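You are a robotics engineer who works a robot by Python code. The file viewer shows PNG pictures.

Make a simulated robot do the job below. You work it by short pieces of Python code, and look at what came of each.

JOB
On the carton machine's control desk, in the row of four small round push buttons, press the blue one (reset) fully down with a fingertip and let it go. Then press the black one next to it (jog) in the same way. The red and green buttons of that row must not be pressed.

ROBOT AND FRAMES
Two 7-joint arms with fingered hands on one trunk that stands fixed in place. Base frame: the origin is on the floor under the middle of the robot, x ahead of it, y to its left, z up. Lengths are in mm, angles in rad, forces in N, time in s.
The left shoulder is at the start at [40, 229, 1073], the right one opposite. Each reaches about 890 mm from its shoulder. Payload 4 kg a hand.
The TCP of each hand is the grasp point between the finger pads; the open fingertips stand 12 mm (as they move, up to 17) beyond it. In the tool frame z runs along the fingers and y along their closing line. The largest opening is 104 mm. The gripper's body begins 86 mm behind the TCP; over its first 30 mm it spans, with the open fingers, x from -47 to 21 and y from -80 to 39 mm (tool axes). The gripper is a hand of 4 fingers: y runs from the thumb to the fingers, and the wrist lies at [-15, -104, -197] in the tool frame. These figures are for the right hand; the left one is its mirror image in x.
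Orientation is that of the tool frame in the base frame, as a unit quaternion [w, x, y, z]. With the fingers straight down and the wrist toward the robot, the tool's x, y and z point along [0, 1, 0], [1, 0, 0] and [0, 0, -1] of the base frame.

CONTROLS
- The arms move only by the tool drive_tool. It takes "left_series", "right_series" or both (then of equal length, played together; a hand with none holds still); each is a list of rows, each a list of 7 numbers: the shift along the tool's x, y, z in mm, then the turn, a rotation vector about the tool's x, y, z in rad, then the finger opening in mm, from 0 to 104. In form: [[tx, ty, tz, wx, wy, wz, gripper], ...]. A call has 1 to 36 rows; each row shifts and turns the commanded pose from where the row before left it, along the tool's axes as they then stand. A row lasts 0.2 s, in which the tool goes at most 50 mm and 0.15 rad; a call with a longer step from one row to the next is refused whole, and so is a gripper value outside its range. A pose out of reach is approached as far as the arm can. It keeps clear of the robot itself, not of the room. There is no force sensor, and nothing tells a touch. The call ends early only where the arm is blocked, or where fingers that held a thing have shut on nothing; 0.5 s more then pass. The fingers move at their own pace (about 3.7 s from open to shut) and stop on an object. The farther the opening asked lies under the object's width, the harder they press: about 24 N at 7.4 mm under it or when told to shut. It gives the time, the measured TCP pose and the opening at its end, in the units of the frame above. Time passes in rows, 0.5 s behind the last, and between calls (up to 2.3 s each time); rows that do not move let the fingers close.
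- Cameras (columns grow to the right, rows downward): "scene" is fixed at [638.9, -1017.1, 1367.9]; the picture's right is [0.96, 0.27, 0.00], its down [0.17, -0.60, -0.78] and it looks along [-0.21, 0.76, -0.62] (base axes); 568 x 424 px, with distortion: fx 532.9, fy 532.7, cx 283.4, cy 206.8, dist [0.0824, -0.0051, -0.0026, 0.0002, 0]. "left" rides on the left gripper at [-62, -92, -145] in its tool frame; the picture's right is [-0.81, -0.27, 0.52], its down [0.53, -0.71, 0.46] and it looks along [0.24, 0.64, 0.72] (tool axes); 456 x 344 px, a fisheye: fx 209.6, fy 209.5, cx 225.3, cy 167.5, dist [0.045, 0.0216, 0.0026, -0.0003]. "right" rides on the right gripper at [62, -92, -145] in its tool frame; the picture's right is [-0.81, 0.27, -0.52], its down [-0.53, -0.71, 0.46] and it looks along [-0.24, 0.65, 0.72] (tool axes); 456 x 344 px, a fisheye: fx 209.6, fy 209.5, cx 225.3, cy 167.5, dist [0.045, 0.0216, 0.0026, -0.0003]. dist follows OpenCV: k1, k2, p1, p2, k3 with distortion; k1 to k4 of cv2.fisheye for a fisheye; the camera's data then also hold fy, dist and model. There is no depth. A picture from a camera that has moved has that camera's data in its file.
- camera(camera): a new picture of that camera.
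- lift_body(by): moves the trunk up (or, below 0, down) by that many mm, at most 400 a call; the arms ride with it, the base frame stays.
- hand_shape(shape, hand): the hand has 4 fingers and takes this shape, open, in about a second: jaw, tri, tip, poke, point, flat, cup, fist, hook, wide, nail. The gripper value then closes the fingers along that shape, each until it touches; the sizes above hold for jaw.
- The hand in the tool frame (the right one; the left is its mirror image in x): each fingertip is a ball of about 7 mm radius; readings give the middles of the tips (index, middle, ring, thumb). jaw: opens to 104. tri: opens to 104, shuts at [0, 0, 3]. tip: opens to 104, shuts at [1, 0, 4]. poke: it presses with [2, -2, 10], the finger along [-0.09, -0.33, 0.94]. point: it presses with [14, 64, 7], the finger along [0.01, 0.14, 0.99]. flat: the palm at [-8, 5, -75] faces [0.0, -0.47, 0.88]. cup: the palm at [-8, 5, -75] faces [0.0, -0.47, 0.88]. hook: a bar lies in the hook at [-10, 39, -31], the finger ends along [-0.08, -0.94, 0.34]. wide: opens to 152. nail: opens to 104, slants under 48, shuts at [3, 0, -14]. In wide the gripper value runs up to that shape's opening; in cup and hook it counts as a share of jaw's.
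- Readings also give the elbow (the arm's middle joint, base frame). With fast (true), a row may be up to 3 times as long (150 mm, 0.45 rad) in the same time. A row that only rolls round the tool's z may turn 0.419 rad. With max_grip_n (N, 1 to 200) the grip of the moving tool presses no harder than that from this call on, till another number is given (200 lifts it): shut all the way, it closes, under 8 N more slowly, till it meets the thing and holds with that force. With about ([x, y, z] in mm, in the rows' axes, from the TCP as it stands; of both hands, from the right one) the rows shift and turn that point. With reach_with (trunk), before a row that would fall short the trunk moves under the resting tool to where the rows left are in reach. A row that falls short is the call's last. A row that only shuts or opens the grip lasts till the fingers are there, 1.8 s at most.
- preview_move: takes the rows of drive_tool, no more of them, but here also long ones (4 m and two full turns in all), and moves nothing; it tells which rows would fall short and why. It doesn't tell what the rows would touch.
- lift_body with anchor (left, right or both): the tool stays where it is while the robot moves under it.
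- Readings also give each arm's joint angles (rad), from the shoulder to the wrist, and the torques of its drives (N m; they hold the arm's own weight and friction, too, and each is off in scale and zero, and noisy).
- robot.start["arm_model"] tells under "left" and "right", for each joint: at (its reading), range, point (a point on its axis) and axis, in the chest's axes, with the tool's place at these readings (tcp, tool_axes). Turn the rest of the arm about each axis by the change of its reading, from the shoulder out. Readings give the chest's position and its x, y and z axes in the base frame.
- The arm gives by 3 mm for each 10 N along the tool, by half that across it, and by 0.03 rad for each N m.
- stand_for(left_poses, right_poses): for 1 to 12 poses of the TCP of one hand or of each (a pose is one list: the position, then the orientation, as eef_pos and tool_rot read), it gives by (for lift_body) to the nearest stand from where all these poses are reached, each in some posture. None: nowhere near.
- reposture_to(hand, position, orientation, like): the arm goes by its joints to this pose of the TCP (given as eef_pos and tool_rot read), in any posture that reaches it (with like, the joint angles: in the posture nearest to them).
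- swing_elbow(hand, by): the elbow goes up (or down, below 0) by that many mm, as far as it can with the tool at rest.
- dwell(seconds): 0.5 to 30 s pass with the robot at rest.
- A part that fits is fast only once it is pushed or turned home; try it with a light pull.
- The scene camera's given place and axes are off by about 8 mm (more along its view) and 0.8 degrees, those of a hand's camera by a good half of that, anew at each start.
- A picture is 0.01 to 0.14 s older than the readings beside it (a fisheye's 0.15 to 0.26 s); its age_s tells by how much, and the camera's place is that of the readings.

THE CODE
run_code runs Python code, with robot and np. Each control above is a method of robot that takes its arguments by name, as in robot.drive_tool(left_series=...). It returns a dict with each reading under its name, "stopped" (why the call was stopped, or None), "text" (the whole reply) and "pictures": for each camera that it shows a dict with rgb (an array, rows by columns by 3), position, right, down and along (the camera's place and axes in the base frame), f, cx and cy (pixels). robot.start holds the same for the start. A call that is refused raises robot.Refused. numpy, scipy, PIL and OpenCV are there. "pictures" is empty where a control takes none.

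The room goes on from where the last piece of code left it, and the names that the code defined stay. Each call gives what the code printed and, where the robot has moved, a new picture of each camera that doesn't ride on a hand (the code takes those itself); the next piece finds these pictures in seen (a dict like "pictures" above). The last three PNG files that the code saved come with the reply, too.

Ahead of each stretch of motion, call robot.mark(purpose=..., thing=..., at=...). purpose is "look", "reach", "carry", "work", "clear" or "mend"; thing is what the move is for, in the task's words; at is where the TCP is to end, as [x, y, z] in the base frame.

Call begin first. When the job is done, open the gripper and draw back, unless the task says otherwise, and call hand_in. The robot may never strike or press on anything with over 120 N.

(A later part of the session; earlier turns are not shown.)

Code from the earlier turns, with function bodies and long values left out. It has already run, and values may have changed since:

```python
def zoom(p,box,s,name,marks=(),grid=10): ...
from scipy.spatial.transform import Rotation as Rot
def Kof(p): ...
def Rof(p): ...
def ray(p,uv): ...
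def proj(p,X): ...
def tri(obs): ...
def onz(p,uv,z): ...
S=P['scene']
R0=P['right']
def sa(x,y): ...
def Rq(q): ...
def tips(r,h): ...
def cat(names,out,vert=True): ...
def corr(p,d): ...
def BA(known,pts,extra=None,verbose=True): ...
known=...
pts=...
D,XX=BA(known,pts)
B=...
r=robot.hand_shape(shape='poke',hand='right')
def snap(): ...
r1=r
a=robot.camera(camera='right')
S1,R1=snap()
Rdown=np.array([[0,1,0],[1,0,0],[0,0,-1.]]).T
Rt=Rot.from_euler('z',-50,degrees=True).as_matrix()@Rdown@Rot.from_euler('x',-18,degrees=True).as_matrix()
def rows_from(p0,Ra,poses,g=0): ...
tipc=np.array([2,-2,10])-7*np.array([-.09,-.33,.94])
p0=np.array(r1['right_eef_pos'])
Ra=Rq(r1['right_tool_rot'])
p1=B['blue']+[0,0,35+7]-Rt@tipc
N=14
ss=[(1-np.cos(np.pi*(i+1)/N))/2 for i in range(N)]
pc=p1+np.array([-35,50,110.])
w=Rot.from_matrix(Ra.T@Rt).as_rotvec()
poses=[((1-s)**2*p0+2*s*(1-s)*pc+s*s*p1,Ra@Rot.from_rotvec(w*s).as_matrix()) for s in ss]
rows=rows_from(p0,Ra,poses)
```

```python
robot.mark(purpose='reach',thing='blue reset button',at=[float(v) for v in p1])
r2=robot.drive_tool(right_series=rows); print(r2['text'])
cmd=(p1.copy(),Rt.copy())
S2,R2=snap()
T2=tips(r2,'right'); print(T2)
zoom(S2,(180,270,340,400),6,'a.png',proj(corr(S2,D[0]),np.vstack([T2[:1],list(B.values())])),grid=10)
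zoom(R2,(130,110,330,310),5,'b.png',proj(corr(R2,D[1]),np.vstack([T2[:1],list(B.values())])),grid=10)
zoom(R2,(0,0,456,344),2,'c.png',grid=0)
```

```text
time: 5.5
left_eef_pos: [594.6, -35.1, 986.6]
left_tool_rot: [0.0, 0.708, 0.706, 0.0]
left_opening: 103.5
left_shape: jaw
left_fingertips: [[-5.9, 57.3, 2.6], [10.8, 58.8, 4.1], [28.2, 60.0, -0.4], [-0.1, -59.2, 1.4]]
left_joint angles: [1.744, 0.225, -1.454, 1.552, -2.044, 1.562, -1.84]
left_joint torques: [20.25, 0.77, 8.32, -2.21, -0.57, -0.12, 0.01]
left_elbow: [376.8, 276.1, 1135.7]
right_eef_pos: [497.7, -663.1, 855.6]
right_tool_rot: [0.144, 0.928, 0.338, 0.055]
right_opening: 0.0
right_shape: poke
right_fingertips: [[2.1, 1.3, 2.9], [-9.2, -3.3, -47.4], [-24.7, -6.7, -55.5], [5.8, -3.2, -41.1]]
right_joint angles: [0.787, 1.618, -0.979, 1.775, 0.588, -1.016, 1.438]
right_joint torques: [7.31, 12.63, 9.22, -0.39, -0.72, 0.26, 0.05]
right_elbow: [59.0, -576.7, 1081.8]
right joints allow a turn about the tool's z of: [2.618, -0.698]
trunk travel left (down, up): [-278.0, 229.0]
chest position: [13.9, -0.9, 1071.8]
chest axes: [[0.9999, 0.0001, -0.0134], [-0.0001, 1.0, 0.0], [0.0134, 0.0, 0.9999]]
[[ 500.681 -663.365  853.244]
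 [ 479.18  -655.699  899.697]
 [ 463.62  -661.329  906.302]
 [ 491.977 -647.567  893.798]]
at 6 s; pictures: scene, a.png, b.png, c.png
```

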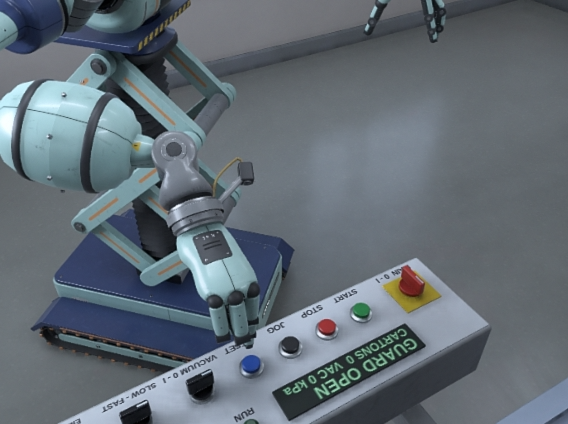

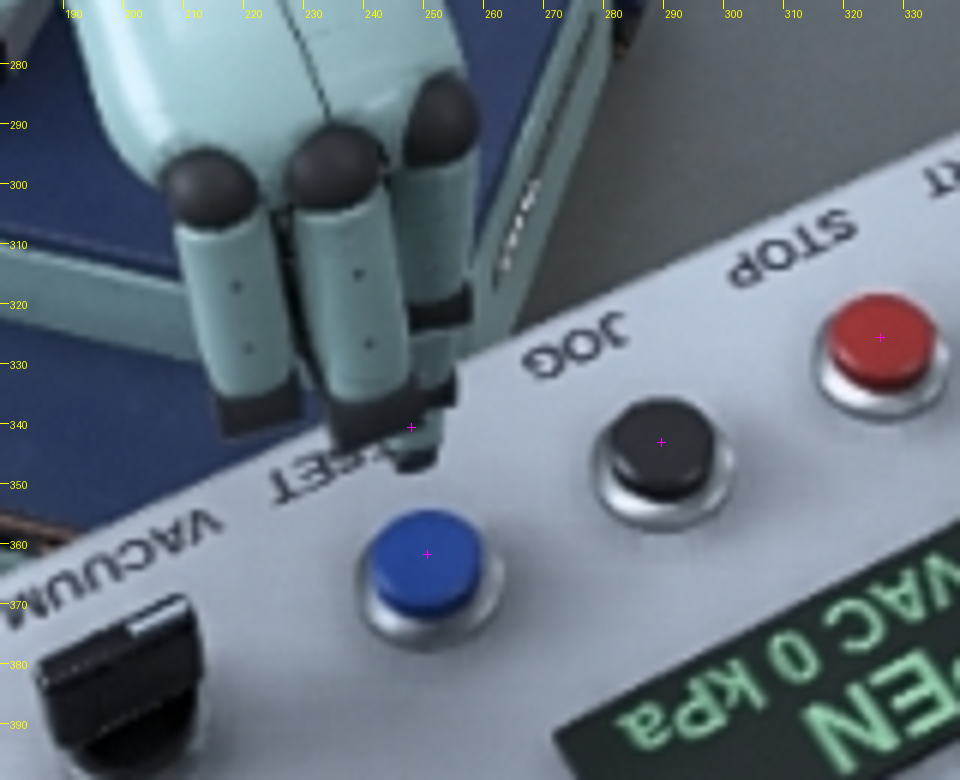

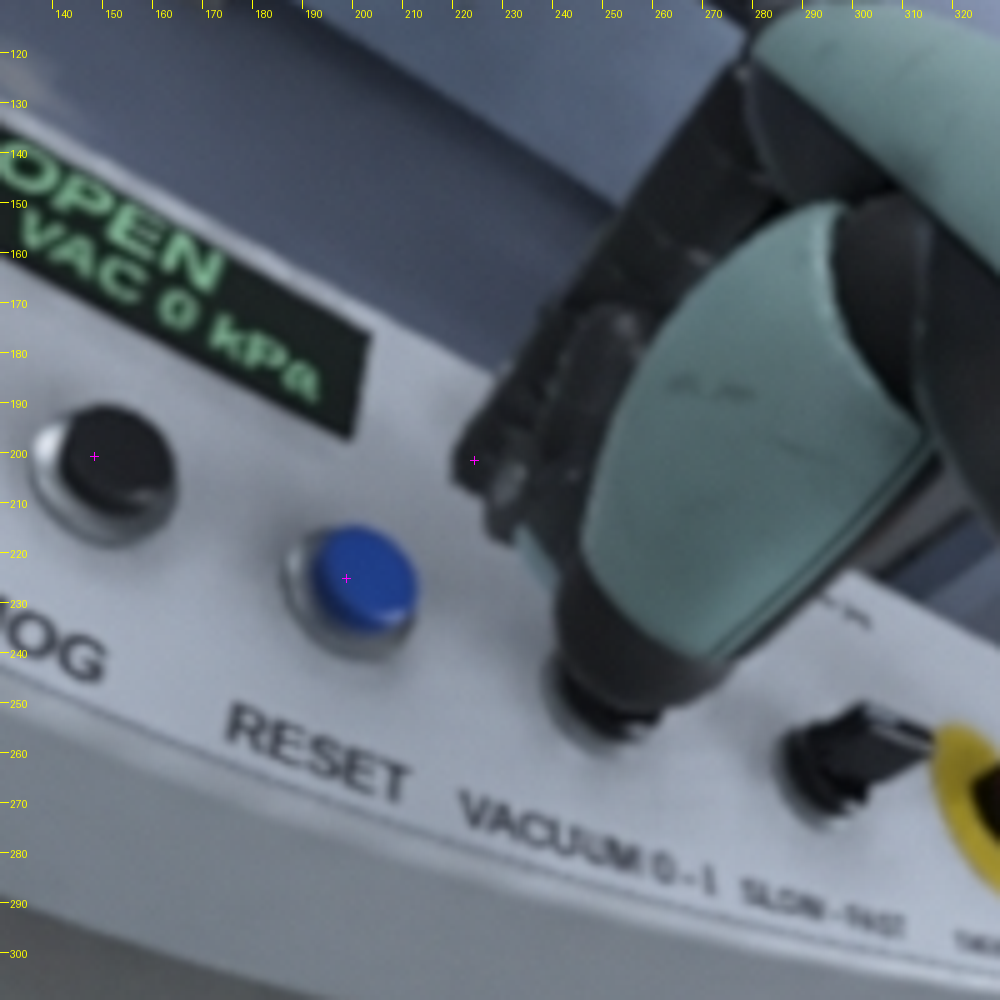

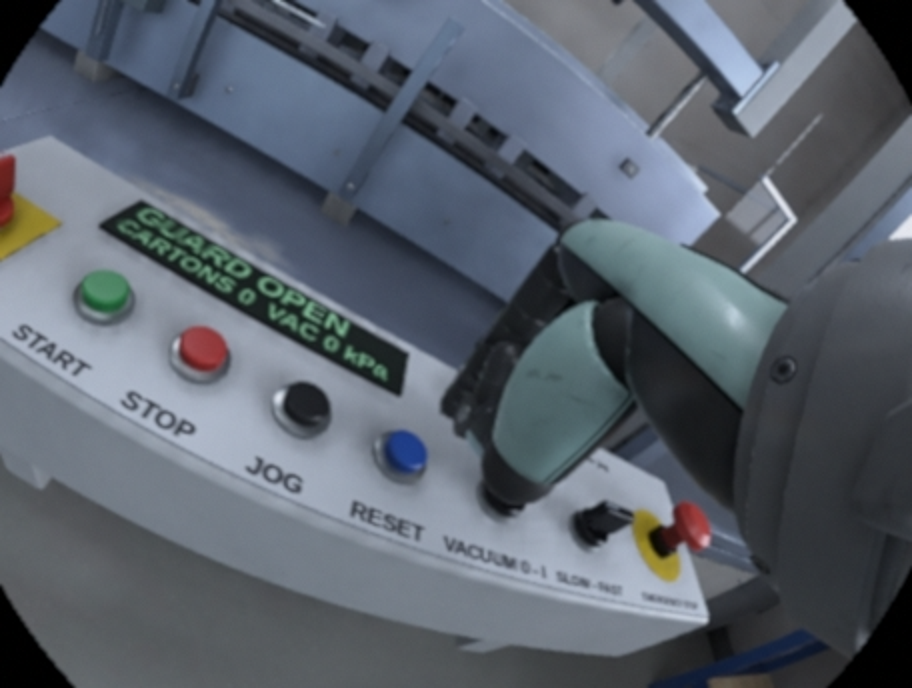

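```python
obsR2={'blue':(203.3,224.3),'black':(153.8,199.8),'red':(101.3,172),'green':(52,143.2),'d1':(203.8,175.8),'d2':(200.2,198),'d3':(49,112.5),'d4':(68.5,100)}
obsS={'blue':sa(125,490),'black':sa(281,415),'red':sa(427,345),'green':sa(565,279),'d1':sa(276,722),'d2':sa(208,608),'d3':sa(740,333),'d4':sa(824,421)}
zoom(R2,(125,165,245,250),8,'a.png',list(obsR2.values()))
zoom(R2,(10,90,130,200),8,'b.png',list(obsR2.values()))
zoom(S2,(230,295,435,424),6,'c.png',list(obsS.values()))
```

```text
at 6 s; pictures: a.png, b.png, c.png
```

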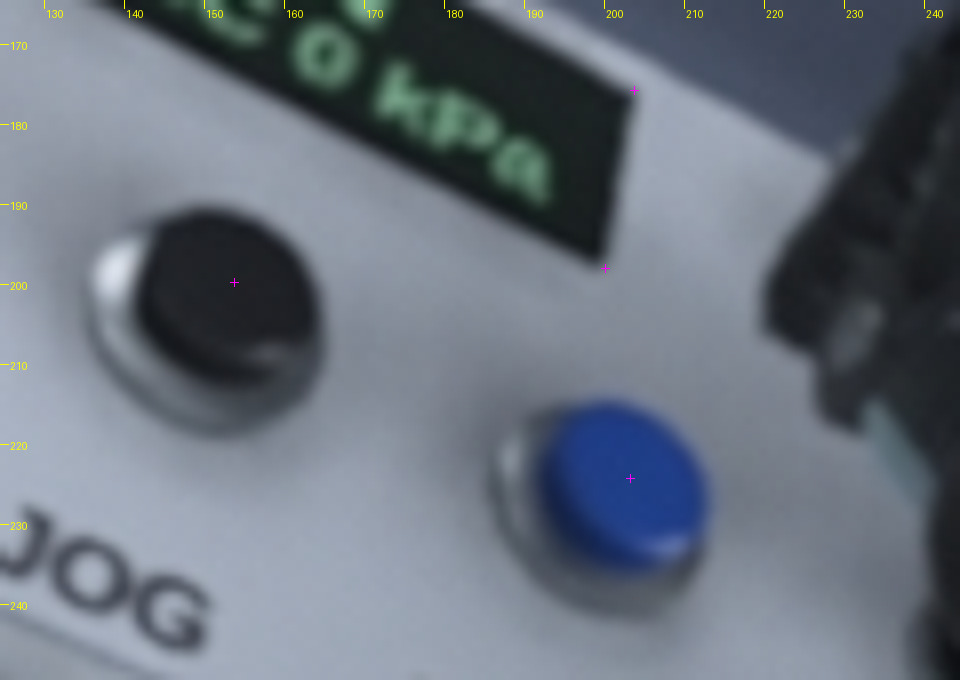

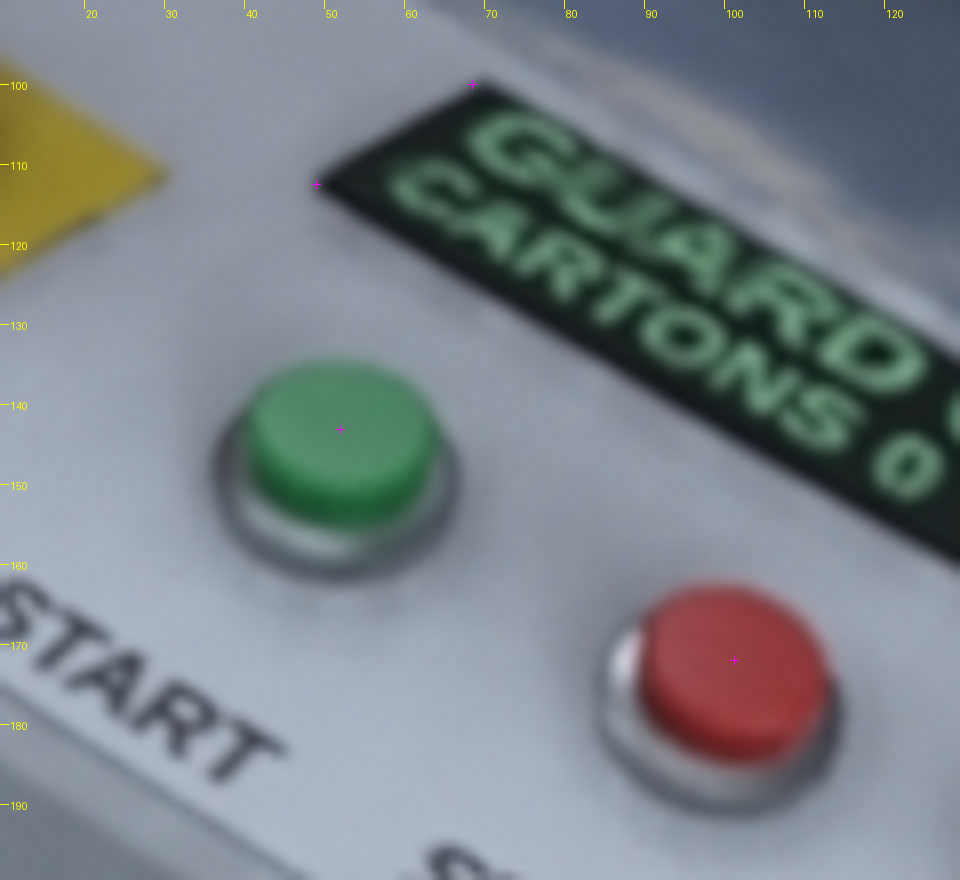

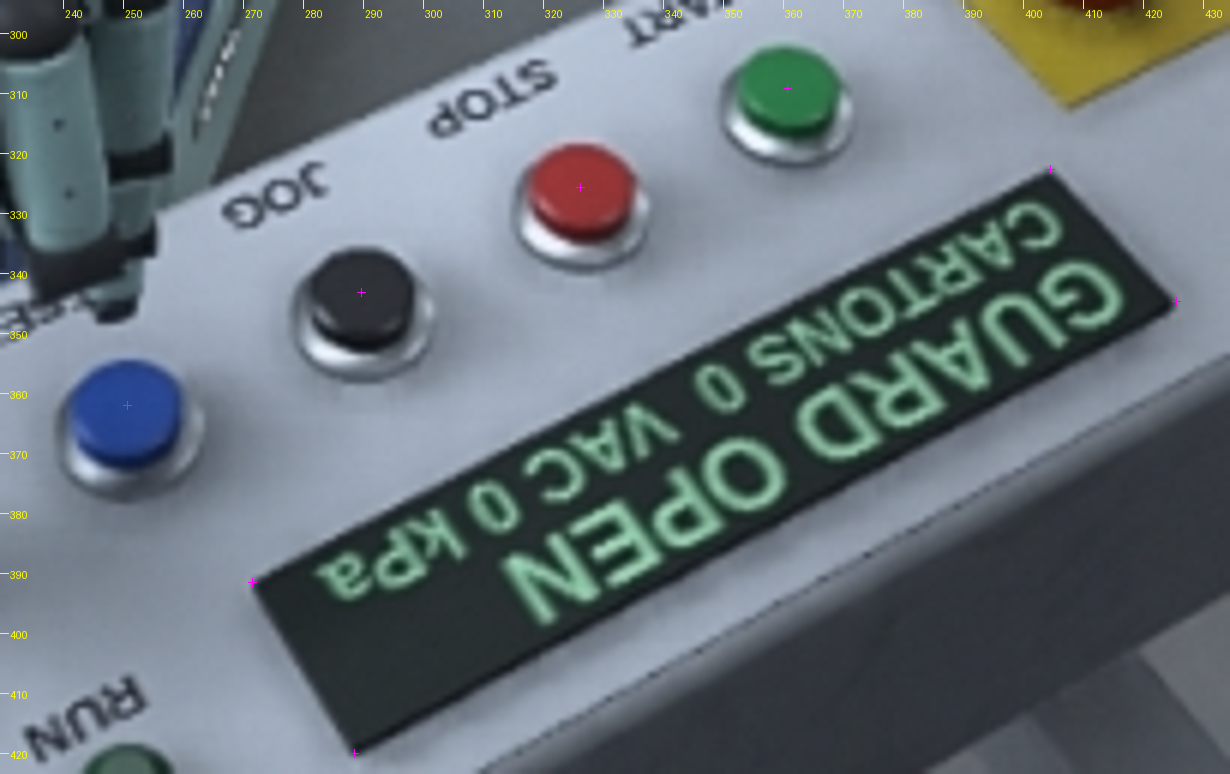

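```python
obsR2['d4']=(69.5,99);obsR2['green']=(52,142.4);obsR2['red']=(101.7,171.4);obsR2['black']=(154,199.4);obsR2['d2']=(200.3,197.3);obsR2['d3']=(49,112)
obsS['d1']=(288.5,419.5)
pts2={k:list(v) for k,v in pts.items()}
for n in obsR2:
    pts2[n]=[('scene',S,obsS[n],.4),('right',R2,obsR2[n],.5)]
pts2['green'].append(('right',R0,(247.8,174),.6))
pts2['blue'].append(('right',R1,(272.6,227.6),.7))
pts2['d2'].append(('right',R1,(279.3,220.8),.8));pts2['d1'].append(('right',R1,(287,216.5),.8))
pts2['y4']=[('scene',S,(407.5,312.5),.5),('right',R2,(31.3,111),.6)]
known2=known+[('scene',S2,T2[0],(249,342.5),1.5),('right',R2,T2[0],(227,200.5),2)]
def extra(X):
    z=[X[n][2] for n in('blue','black','red','green')];d=[X[n][2] for n in('d1','d2','d3','d4')]
    return list((np.array(z)-np.mean(z))/.3)+list((np.array(d)-np.mean(d))/.3)
D2,X2=BA(known2,pts2,extra)
print('without own tips in hand cams')
D3,X3=BA(known[:6],pts2,extra)
```

```text
D [[-2.8    0.956 -1.436 -0.019  0.006  0.007]
 [-5.585  3.617 -2.484  0.     0.004  0.006]
 [ 1.405  2.331  3.635 -0.005  0.004  0.002]] cost 17.71289794065292
res [ 0.4  0.  -0.   0.1  0.2  0.6  0.   0.2  0.4  0.1 -0.   0.1 -0.4  0.8
 -0.4  0.8  0.4 -0.3  0.1  0.5  0.2  0.2 -0.7 -1.   0.5 -0.3 -0.7  0.2
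  0.5 -0.9  0.6  0.6  0.8 -0.8  0.1 -0.2  0.4  0.6 -0.3  0.2  0.2 -0.1
  0.2  0.2 -0.4 -0.1  0.4  0.4 -0.6 -0.1  0.  -0.  -0.   0.1  0.4 -0.1
  0.7  0.5 -0.1  0.  -0.  -0.2  0.1  0.4 -0.8 -0.7  0.7  0.1 -0.5 -0.2
 -0.2 -0.3  0.5 -0.8 -0.1  0.4 -0.4  0.2  0.3  0.   0.1  0.3  0.3  0.
 -0.   0.5  0.3  0.7 -0.4 -0.1 -0.3 -0.6  0.3  0.6 -0.5  0.4 -0.4 -0.6
  0.2 -0.1  0.1  0.4 -0.4  0.6 -0.4 -0.5 -0.2  0.3  0.1 -0.2  0.1 -0.2
 -0.1  0.1]
green [ 616.3 -548.   813.7] [1.1 0.9 1.2]
corner [ 680.5 -416.2  800.6] [1.8 2.1 2.3]
corner2 [ 781.5 -519.4  802. ] [2.2 2.6 2.8]
yellow [ 680.2 -447.6  804.6] [1.6 1.7 2. ]
yellow2 [ 637.6 -490.6  804.3] [1.3 2.3 2.6]
yellow3 [ 718.4 -487.5  804.2] [1.5 1.9 2.1]
run [ 522.5 -733.9  807.7] [1.4 1.7 2.4]
estop [258.  -88.3 210. ] [2.7 3.3 8. ]
blue [ 499.9 -663.1  813.7] [0.9 1.1 1.2]
black [ 538.9 -625.4  813.9] [0.9 1.  1.2]
red [ 577.6 -587.   813.8] [1.  0.9 1.2]
d1 [ 561.3 -717.5  806.3] [1.  1.2 1.2]
d2 [ 533.4 -689.7  806.2] [0.9 1.1 1.2]
d3 [ 673.8 -550.   806.2] [1.3 0.9 1.2]
d4 [ 702.1 -577.2  806.3] [1.4 1.  1.2]
y4 [ 676.3 -530.7  804.8] [1.4 1.  1.4]
without own tips in hand cams
D [[-2.994  0.48  -1.121 -0.019  0.006  0.007]
 [-4.402  2.642 -2.639 -0.001  0.003  0.005]
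 [ 2.056  2.642  1.22  -0.005  0.003  0.001]] cost 14.626564673399699
res [ 0.6  0.1  0.2  0.2  0.3  0.8  0.1  0.3 -0.1  0.2 -0.4  0.1  0.6 -1.
  0.6  0.6  0.9 -0.7  0.1 -0.3  0.4  0.6 -0.4  0.2  0.3 -0.1  0.3  0.2
 -0.5 -0.2  0.5  0.5 -0.7 -0.1  0.  -0.  -0.   0.2  0.4 -0.1  0.6  0.5
 -0.1  0.  -0.  -0.1 -0.   0.4 -0.8 -0.9  0.7  0.1 -0.6 -0.1 -0.3 -0.3
  0.5 -0.7 -0.1  0.4 -0.4  0.2  0.3 -0.   0.1  0.3  0.3  0.1 -0.1  0.4
  0.3  0.8 -0.4 -0.1 -0.4 -0.6  0.3  0.7 -0.5  0.4 -0.3 -0.6  0.2 -0.2
  0.2  0.3 -0.4  0.5 -0.4 -0.5 -0.2  0.3  0.1 -0.2  0.2 -0.1 -0.1  0. ]
green [ 615.8 -548.5  815.1] [1.7 1.  1.9]
corner [ 679.8 -417.   801.8] [2.2 2.2 2.5]
corner2 [ 780.6 -520.2  803.4] [2.8 2.7 3. ]
yellow [ 679.5 -448.4  805.8] [2.1 1.8 2.3]
yellow2 [ 637.1 -491.2  805.5] [1.8 2.4 2.9]
yellow3 [ 717.6 -488.3  805.6] [2.1 2.1 2.4]
run [ 522.2 -734.2  809.3] [1.8 2.  2.9]
estop [257.6 -89.6 212.1] [2.9 3.8 9. ]
blue [ 499.6 -663.5  815.1] [1.4 1.4 1.9]
black [ 538.6 -625.9  815.2] [1.5 1.3 1.9]
red [ 577.2 -587.5  815.2] [1.6 1.1 1.9]
d1 [ 560.9 -717.8  807.6] [1.6 1.6 1.9]
d2 [ 533.1 -690.   807.5] [1.5 1.5 1.9]
d3 [ 673.2 -550.5  807.5] [1.9 1.1 1.9]
d4 [ 701.4 -577.7  807.6] [2.1 1.2 1.9]
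y4 [ 675.6 -531.3  806.1] [1.9 1.1 2. ]
at 6 s; pictures: none, as the robot has not moved
```

```python
BL=np.array([499.8,-663.2,814.2]);BK=np.array([538.8,-625.6,814.2])
def world_rows(r,steps):
    Rm=Rq(r['right_tool_rot']); return [[*map(float,Rm.T@np.array(s,float)),0,0,0,0] for s in steps]
dv=BL+[0,0,0]-T2[0]; print(dv)
fr=np.array([6,10,9,6,4,2.5,1.5]);fr/=fr.sum(); fl=[.4,.4,.2,0,0,0,0]
steps=[[dv[0]*a,dv[1]*a,dv[2]*b] for a,b in zip(fl,fr)]
robot.mark(purpose='work',thing='blue reset button',at=[float(v) for v in np.array(r2['right_eef_pos'])+dv])
r3=robot.drive_tool(right_series=world_rows(r2,steps))
def rep(r):
    print(r['stopped'],r['time']);[print(k,r[k]) for k in r if k.startswith('right_')];print('tip',tips(r,'right')[0])
rep(r3);print('aim',np.array(r2['right_eef_pos'])+dv)
S3,R3=snap()
zoom(S3,(190,320,310,400),8,'a.png')
zoom(R3,(150,150,280,250),8,'b.png',proj(corr(R3,D2[1]),[X2['blue'],X2['black']]))
```

```text
[ -0.881   0.165 -39.044]
None 7.4
right_eef_pos [496.6, -663.9, 819.0]
right_tool_rot [0.145, 0.928, 0.339, 0.057]
right_opening 0.0
right_shape poke
right_fingertips [[2.1, 1.3, 2.9], [-9.2, -3.3, -47.4], [-24.7, -6.7, -55.5], [5.8, -3.2, -41.1]]
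right_joint angles [0.731, 1.59, -1.018, 1.752, 0.504, -0.97, 1.531]
right_joint torques [5.85, 11.67, 7.35, -0.34, -0.29, 0.07, -0.04]
right_elbow [66.2, -574.3, 1066.9]
tip [ 499.592 -664.159  816.656]
aim [ 496.819 -662.935  816.556]
at 7 s; pictures: scene, a.png, b.png
```

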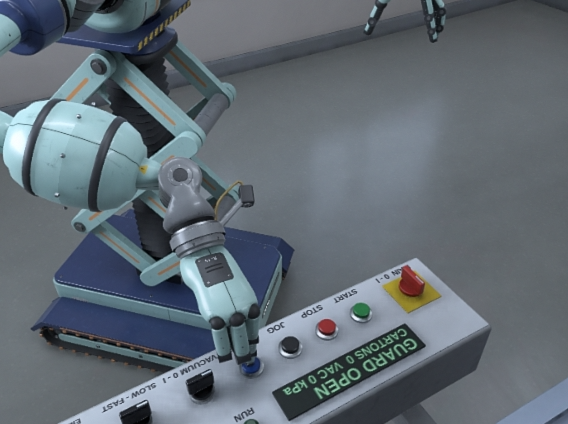

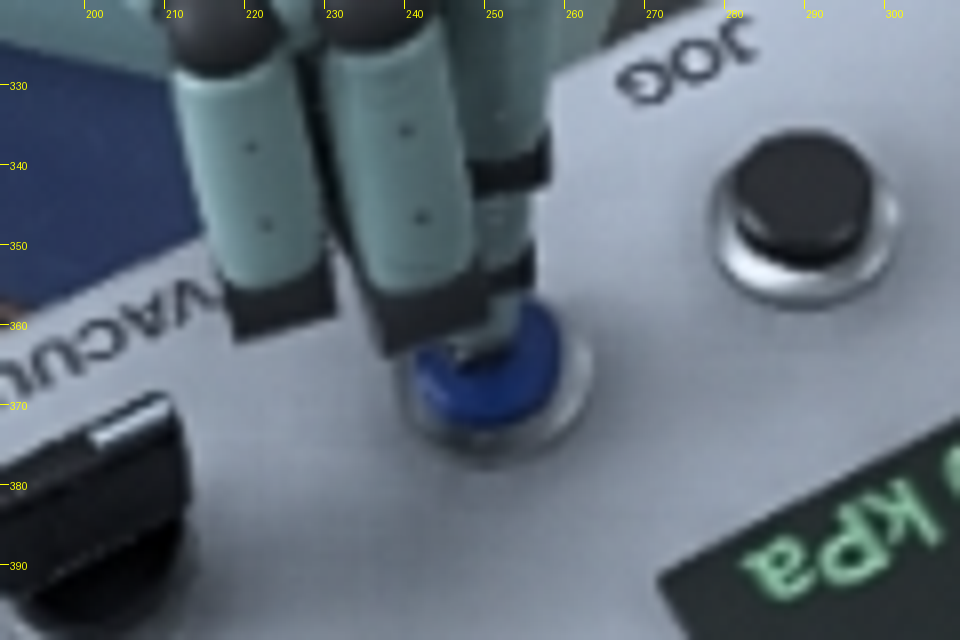

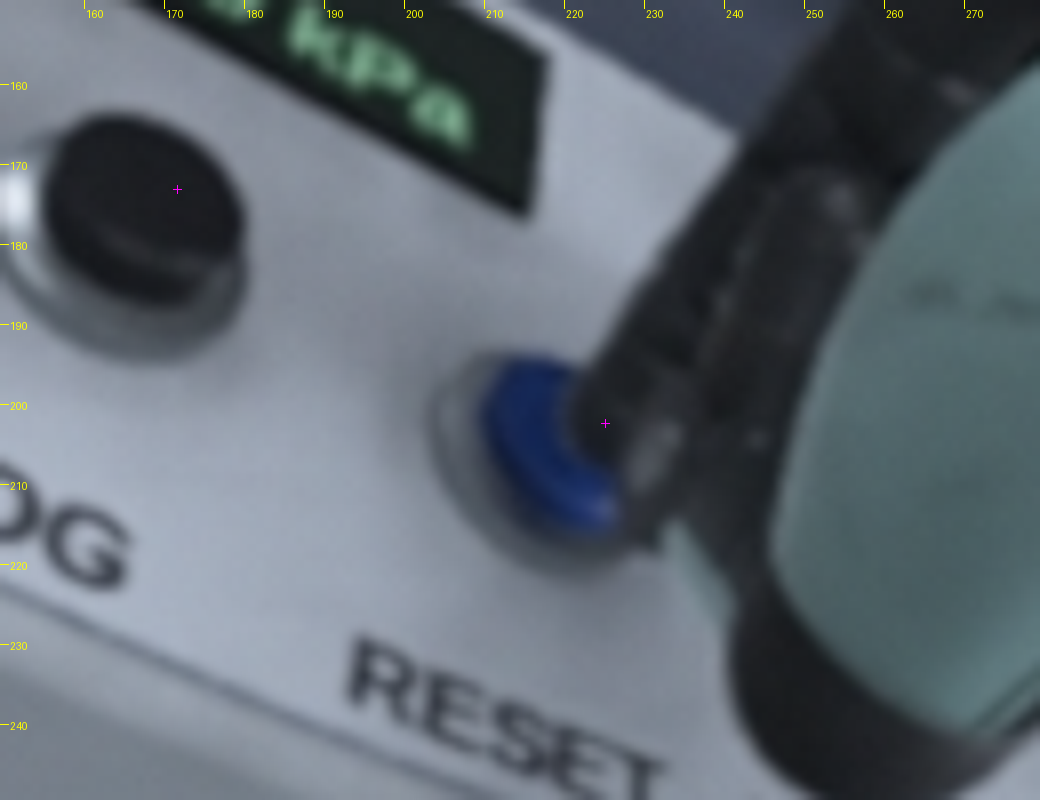

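```python
robot.mark(purpose='work',thing='blue reset button',at=[496.8,-663.0,817.0])
r4=robot.drive_tool(right_series=world_rows(r2,[[0,0,-1.8],[0,0,-1.2]]))
rep(r4)
S4,R4=snap()
for i,s in enumerate([S2,S3,S4]): zoom(s,(232,348,272,384),11,f'a{i}.png',grid=5)
cat(['a0.png','a1.png','a2.png'],'a.png',vert=False)
for i,s in enumerate([R3,R4]): zoom(s,(195,180,250,230),11,f'a{i}.png',grid=5)
cat(['a0.png','a1.png'],'b.png',vert=False)
zoom(R4,(0,0,456,344),2,'c.png',grid=0)
```

```text
None 8.1
right_eef_pos [496.6, -664.6, 818.8]
right_tool_rot [0.146, 0.928, 0.338, 0.058]
right_opening 0.0
right_shape poke
right_fingertips [[1.6, -0.1, 3.2], [-9.2, -3.3, -47.4], [-24.7, -6.7, -55.5], [5.8, -3.2, -41.1]]
right_joint angles [0.73, 1.588, -1.019, 1.751, 0.497, -0.967, 1.539]
right_joint torques [4.86, 10.82, 5.9, 0.1, -0.02, 0.01, -0.02]
right_elbow [66.2, -574.3, 1066.9]
tip [ 498.423 -664.238  815.741]
at 8 s; pictures: scene, a1.png, b.png, c.png
```

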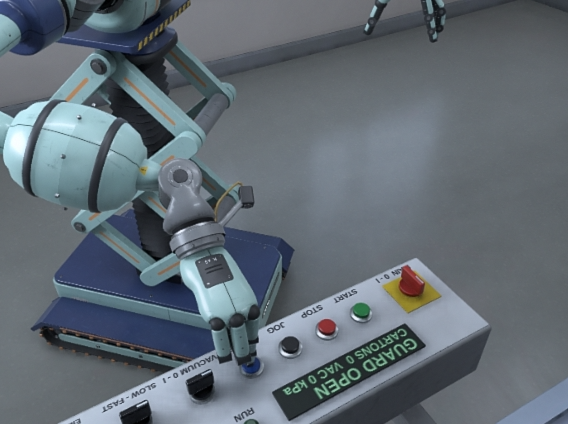

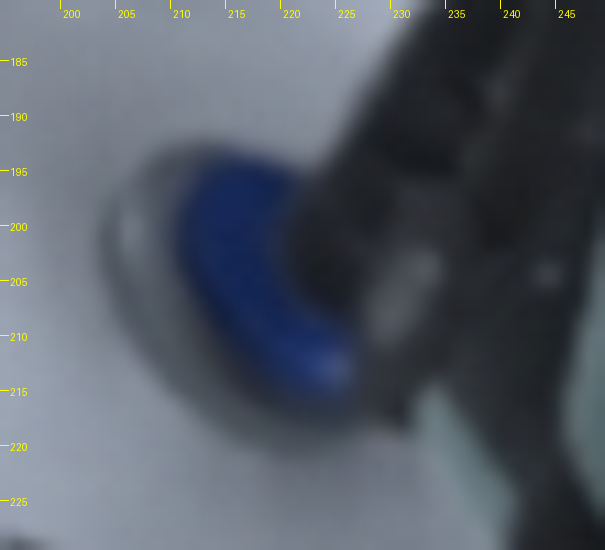

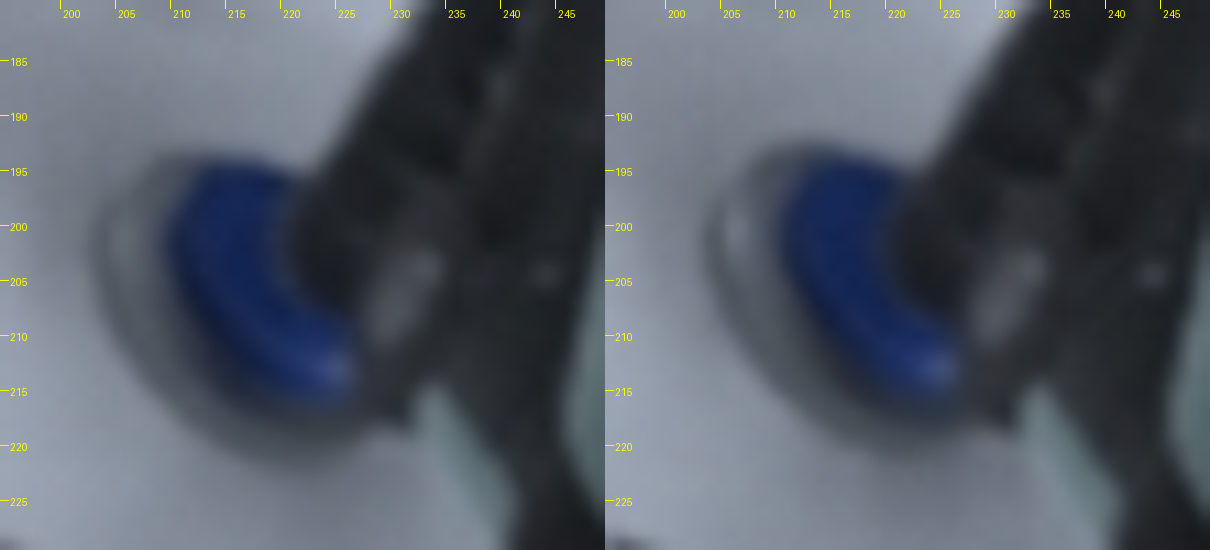

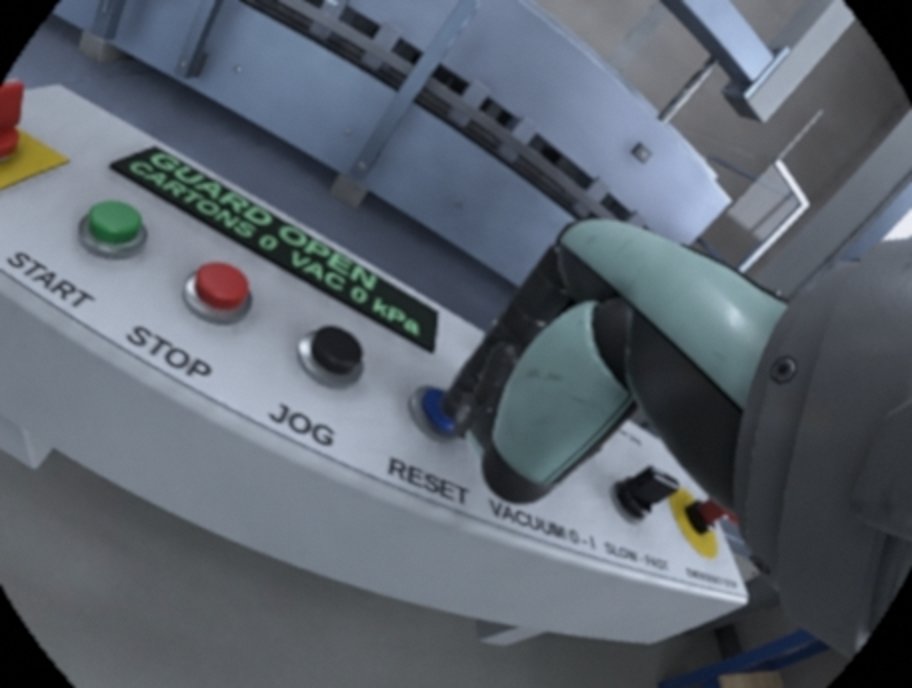

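View /workdir/runs/start0/a.png

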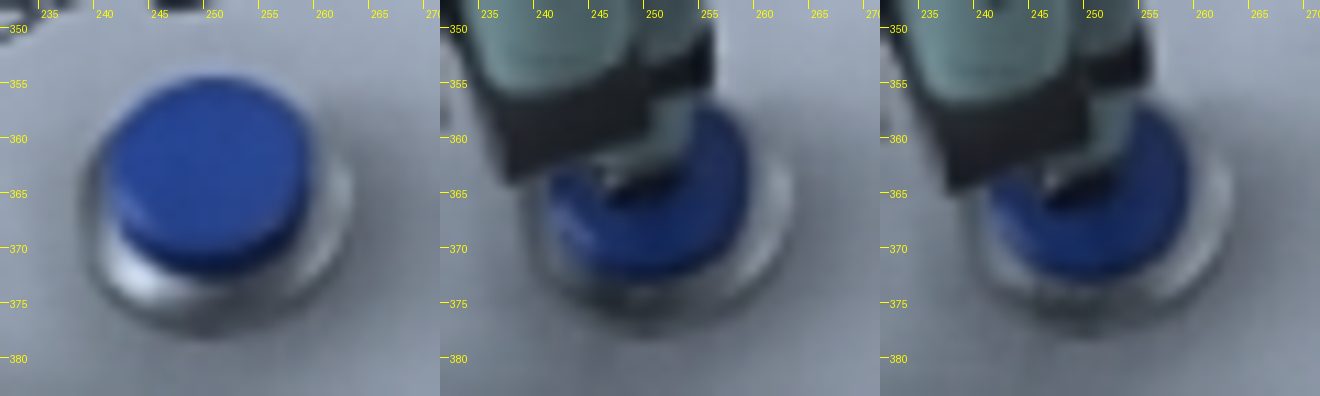

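```python
lat=BK-BL
way=[(0,0),(0,6),(0,15),(.04,23),(.2,28),(.5,30),(.8,29),(.96,26),(1,22)]
W=np.array([lat*a+[0,0,z] for a,z in way]); steps=np.diff(W,axis=0)
aim0=np.array([496.8,-662.9,813.6])
robot.mark(purpose='reach',thing='black jog button',at=[float(v) for v in aim0+W[-1]])
r5=robot.drive_tool(right_series=world_rows(r2,steps)); rep(r5); print('aim',aim0+W[-1])
S5,R5=snap()
zoom(S5,(230,300,350,390),8,'a.png',proj(corr(S5,D2[0]),[X2['blue'],X2['black'],tips(r5,'right')[0]]))
zoom(R5,(0,0,456,344),2,'c.png',proj(corr(R5,D2[1]),[X2['blue'],X2['black']]),grid=0)
```

```text
None 10.1
right_eef_pos [534.4, -626.5, 837.0]
right_tool_rot [0.146, 0.928, 0.339, 0.052]
right_opening 0.0
right_shape poke
right_fingertips [[2.8, 0.4, 3.2], [-9.2, -3.3, -47.4], [-24.7, -6.7, -55.5], [5.8, -3.2, -41.1]]
right_joint angles [0.796, 1.456, -0.941, 1.749, 0.503, -1.143, 1.435]
right_joint torques [9.1, 11.17, 9.13, 0.17, -0.85, 0.18, 0.08]
right_elbow [98.2, -566.3, 1038.8]
tip [ 537.412 -625.741  834.069]
aim [ 535.8 -625.3  835.6]
at 10 s; pictures: scene, a.png, c.png
```

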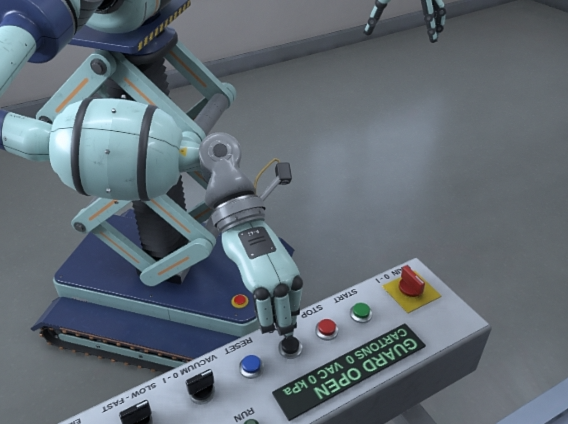

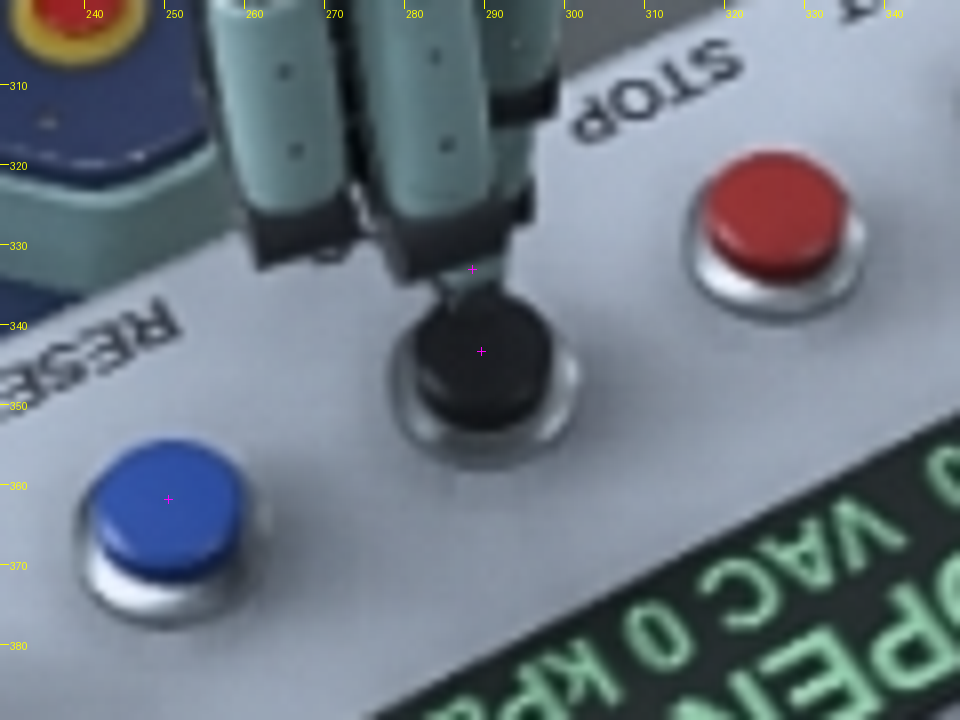

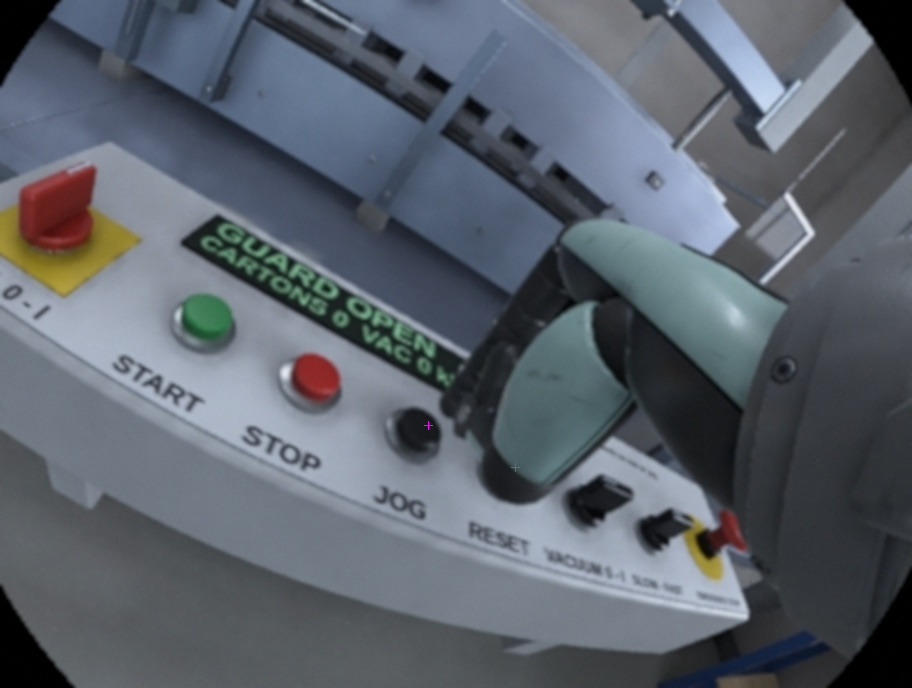

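```python
steps=[[.6,.4,-6],[.5,.4,-7],[0,0,-4.5],[0,0,-3],[0,0,-2],[0,0,-1]]
robot.mark(purpose='work',thing='black jog button',at=[535.5,-625.7,817.0])
r6=robot.drive_tool(right_series=world_rows(r2,steps)); rep(r6)
S6,R6=snap()
for i,s in enumerate([S2,S5,S6]): zoom(s,(270,329,310,365),11,f'a{i}.png',grid=5)
import os
cat(['a0.png','a1.png','a2.png'],'a.png',vert=False)
for i in range(3): os.remove(f'a{i}.png')
zoom(R6,(150,150,280,250),8,'b.png')
zoom(R6,(0,0,456,344),2,'c.png',grid=0)
```

```text
None 11.6
right_eef_pos [536.5, -623.9, 818.4]
right_tool_rot [0.148, 0.927, 0.339, 0.056]
right_opening 0.0
right_shape poke
right_fingertips [[2.2, 1.4, 3.4], [-9.2, -3.3, -47.4], [-24.7, -6.7, -55.5], [5.8, -3.2, -41.1]]
right_joint angles [0.763, 1.438, -0.953, 1.735, 0.461, -1.119, 1.478]
right_joint torques [5.81, 10.09, 5.72, 0.62, 0.14, 0.01, -0.03]
right_elbow [101.2, -567.8, 1034.8]
tip [ 539.732 -624.301  815.616]
at 12 s; pictures: scene, a.png, b.png, c.png
```

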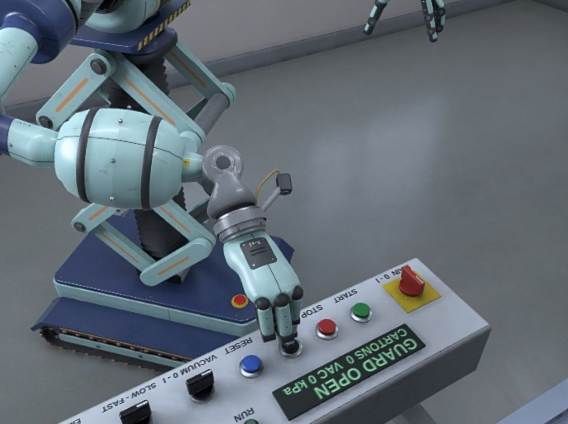

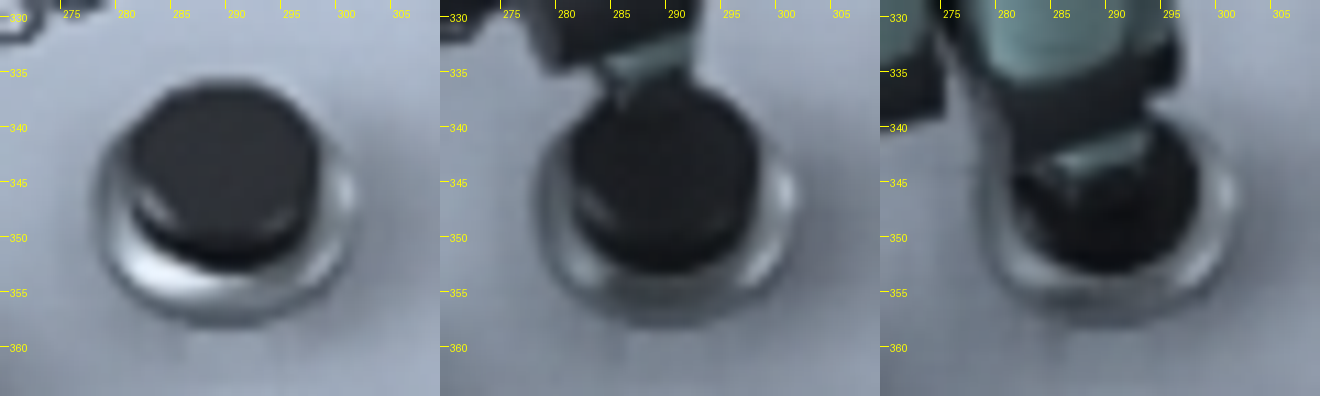

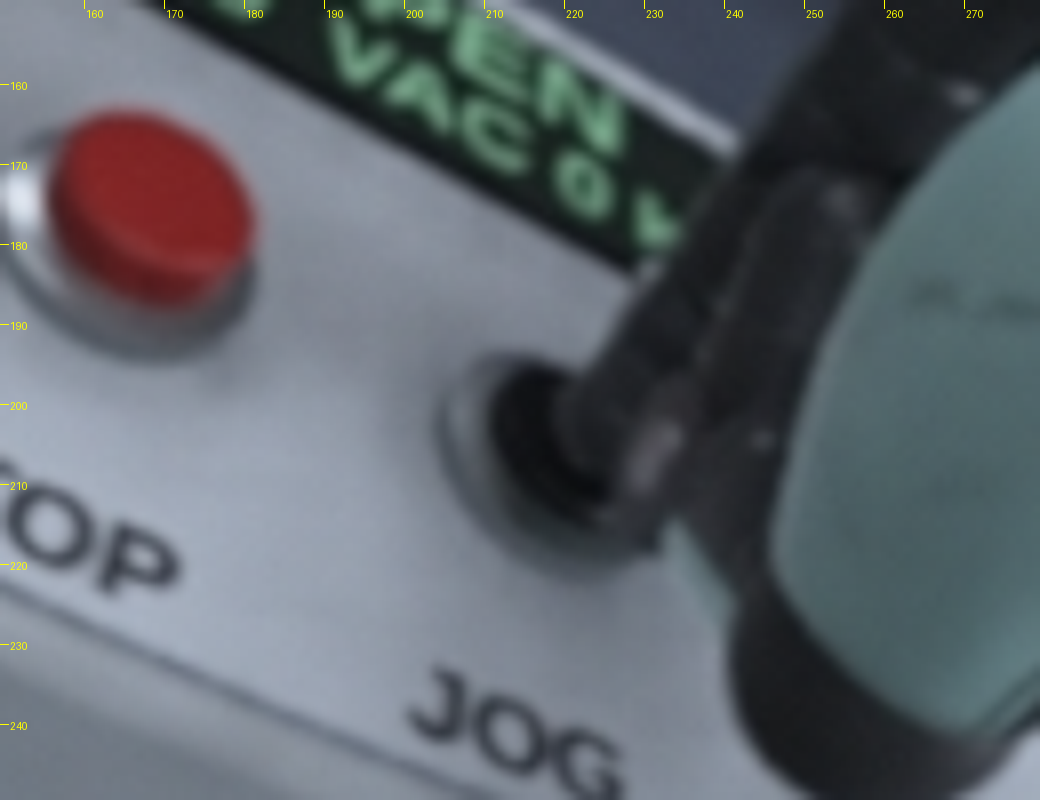

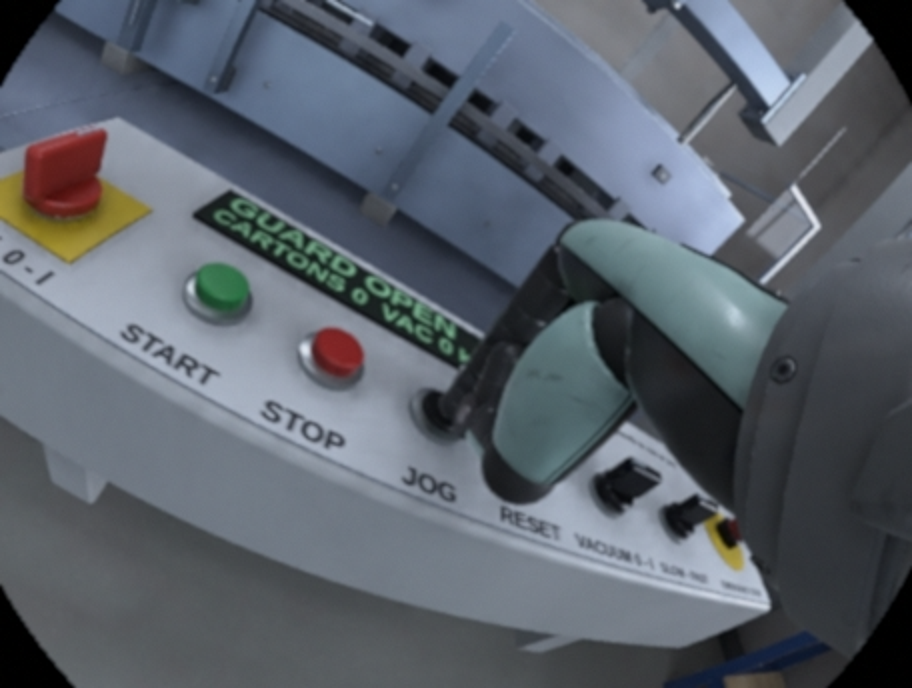

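```python
steps=np.array([[0,0,7],[0,0,15],[-2,3,24],[-8,10,29],[-13,17,28],[-15,20,22],[-13,17,15],[-8,10,8],[-3,3,2]],float)
rows=world_rows(r2,steps)
pv=robot.preview_move(right_series=rows)['text'];print(pv)
assert 'every row is in reach' in pv
robot.mark(purpose='clear',thing='black jog button',at=[float(v) for v in np.array([536.5,-624.5,813])+steps.sum(0)])
r7=robot.drive_tool(right_series=rows); rep(r7)
assert r7['stopped'] is None
r8=robot.hand_shape(shape='jaw',hand='right'); rep(r8)
S8,R8=snap()
zoom(S,(100,250,500,424),3,'a0.png',grid=0);zoom(S8,(100,250,500,424),3,'a1.png',grid=0)
cat(['a0.png','a1.png'],'a.png');os.remove('a0.png');os.remove('a1.png')
zoom(R8,(0,0,456,344),2,'c.png',grid=0)
```

```text
every row is in reach
right fingertips at the last pose, as now bent (base frame): [[478.0, -544.0, 960.0], [456.0, -536.0, 1006.0], [440.0, -542.0, 1012.0], [469.0, -528.0, 1000.0]]
None 14.0
right_eef_pos [474.8, -544.4, 963.6]
right_tool_rot [0.146, 0.928, 0.34, 0.054]
right_opening 0.0
right_shape poke
right_fingertips [[2.2, 1.4, 3.4], [-9.2, -3.3, -47.4], [-24.7, -6.7, -55.5], [5.8, -3.2, -41.1]]
right_joint angles [0.934, 1.59, -0.775, 2.142, 0.712, -1.525, 1.396]
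right_joint torques [6.8, 9.31, 8.37, -0.55, -0.9, 0.31, 0.08]
right_elbow [65.0, -574.0, 1080.6]
tip [ 478.017 -544.791  960.797]
None 14.9
right_eef_pos [474.8, -544.5, 963.3]
right_tool_rot [0.147, 0.928, 0.339, 0.053]
right_opening 95.1
right_shape jaw
right_fingertips [[5.3, 51.7, 5.6], [-10.9, 55.3, 3.7], [-27.3, 50.8, 1.5], [0.3, -54.8, 2.8]]
right_joint angles [0.932, 1.59, -0.777, 2.142, 0.712, -1.525, 1.396]
right_joint torques [7.44, 8.85, 8.49, -0.74, -0.99, 0.19, 0.04]
right_elbow [65.0, -574.0, 1080.6]
tip [ 511.668 -580.001  973.921]
at 15 s; pictures: scene, a.png, c.png
```

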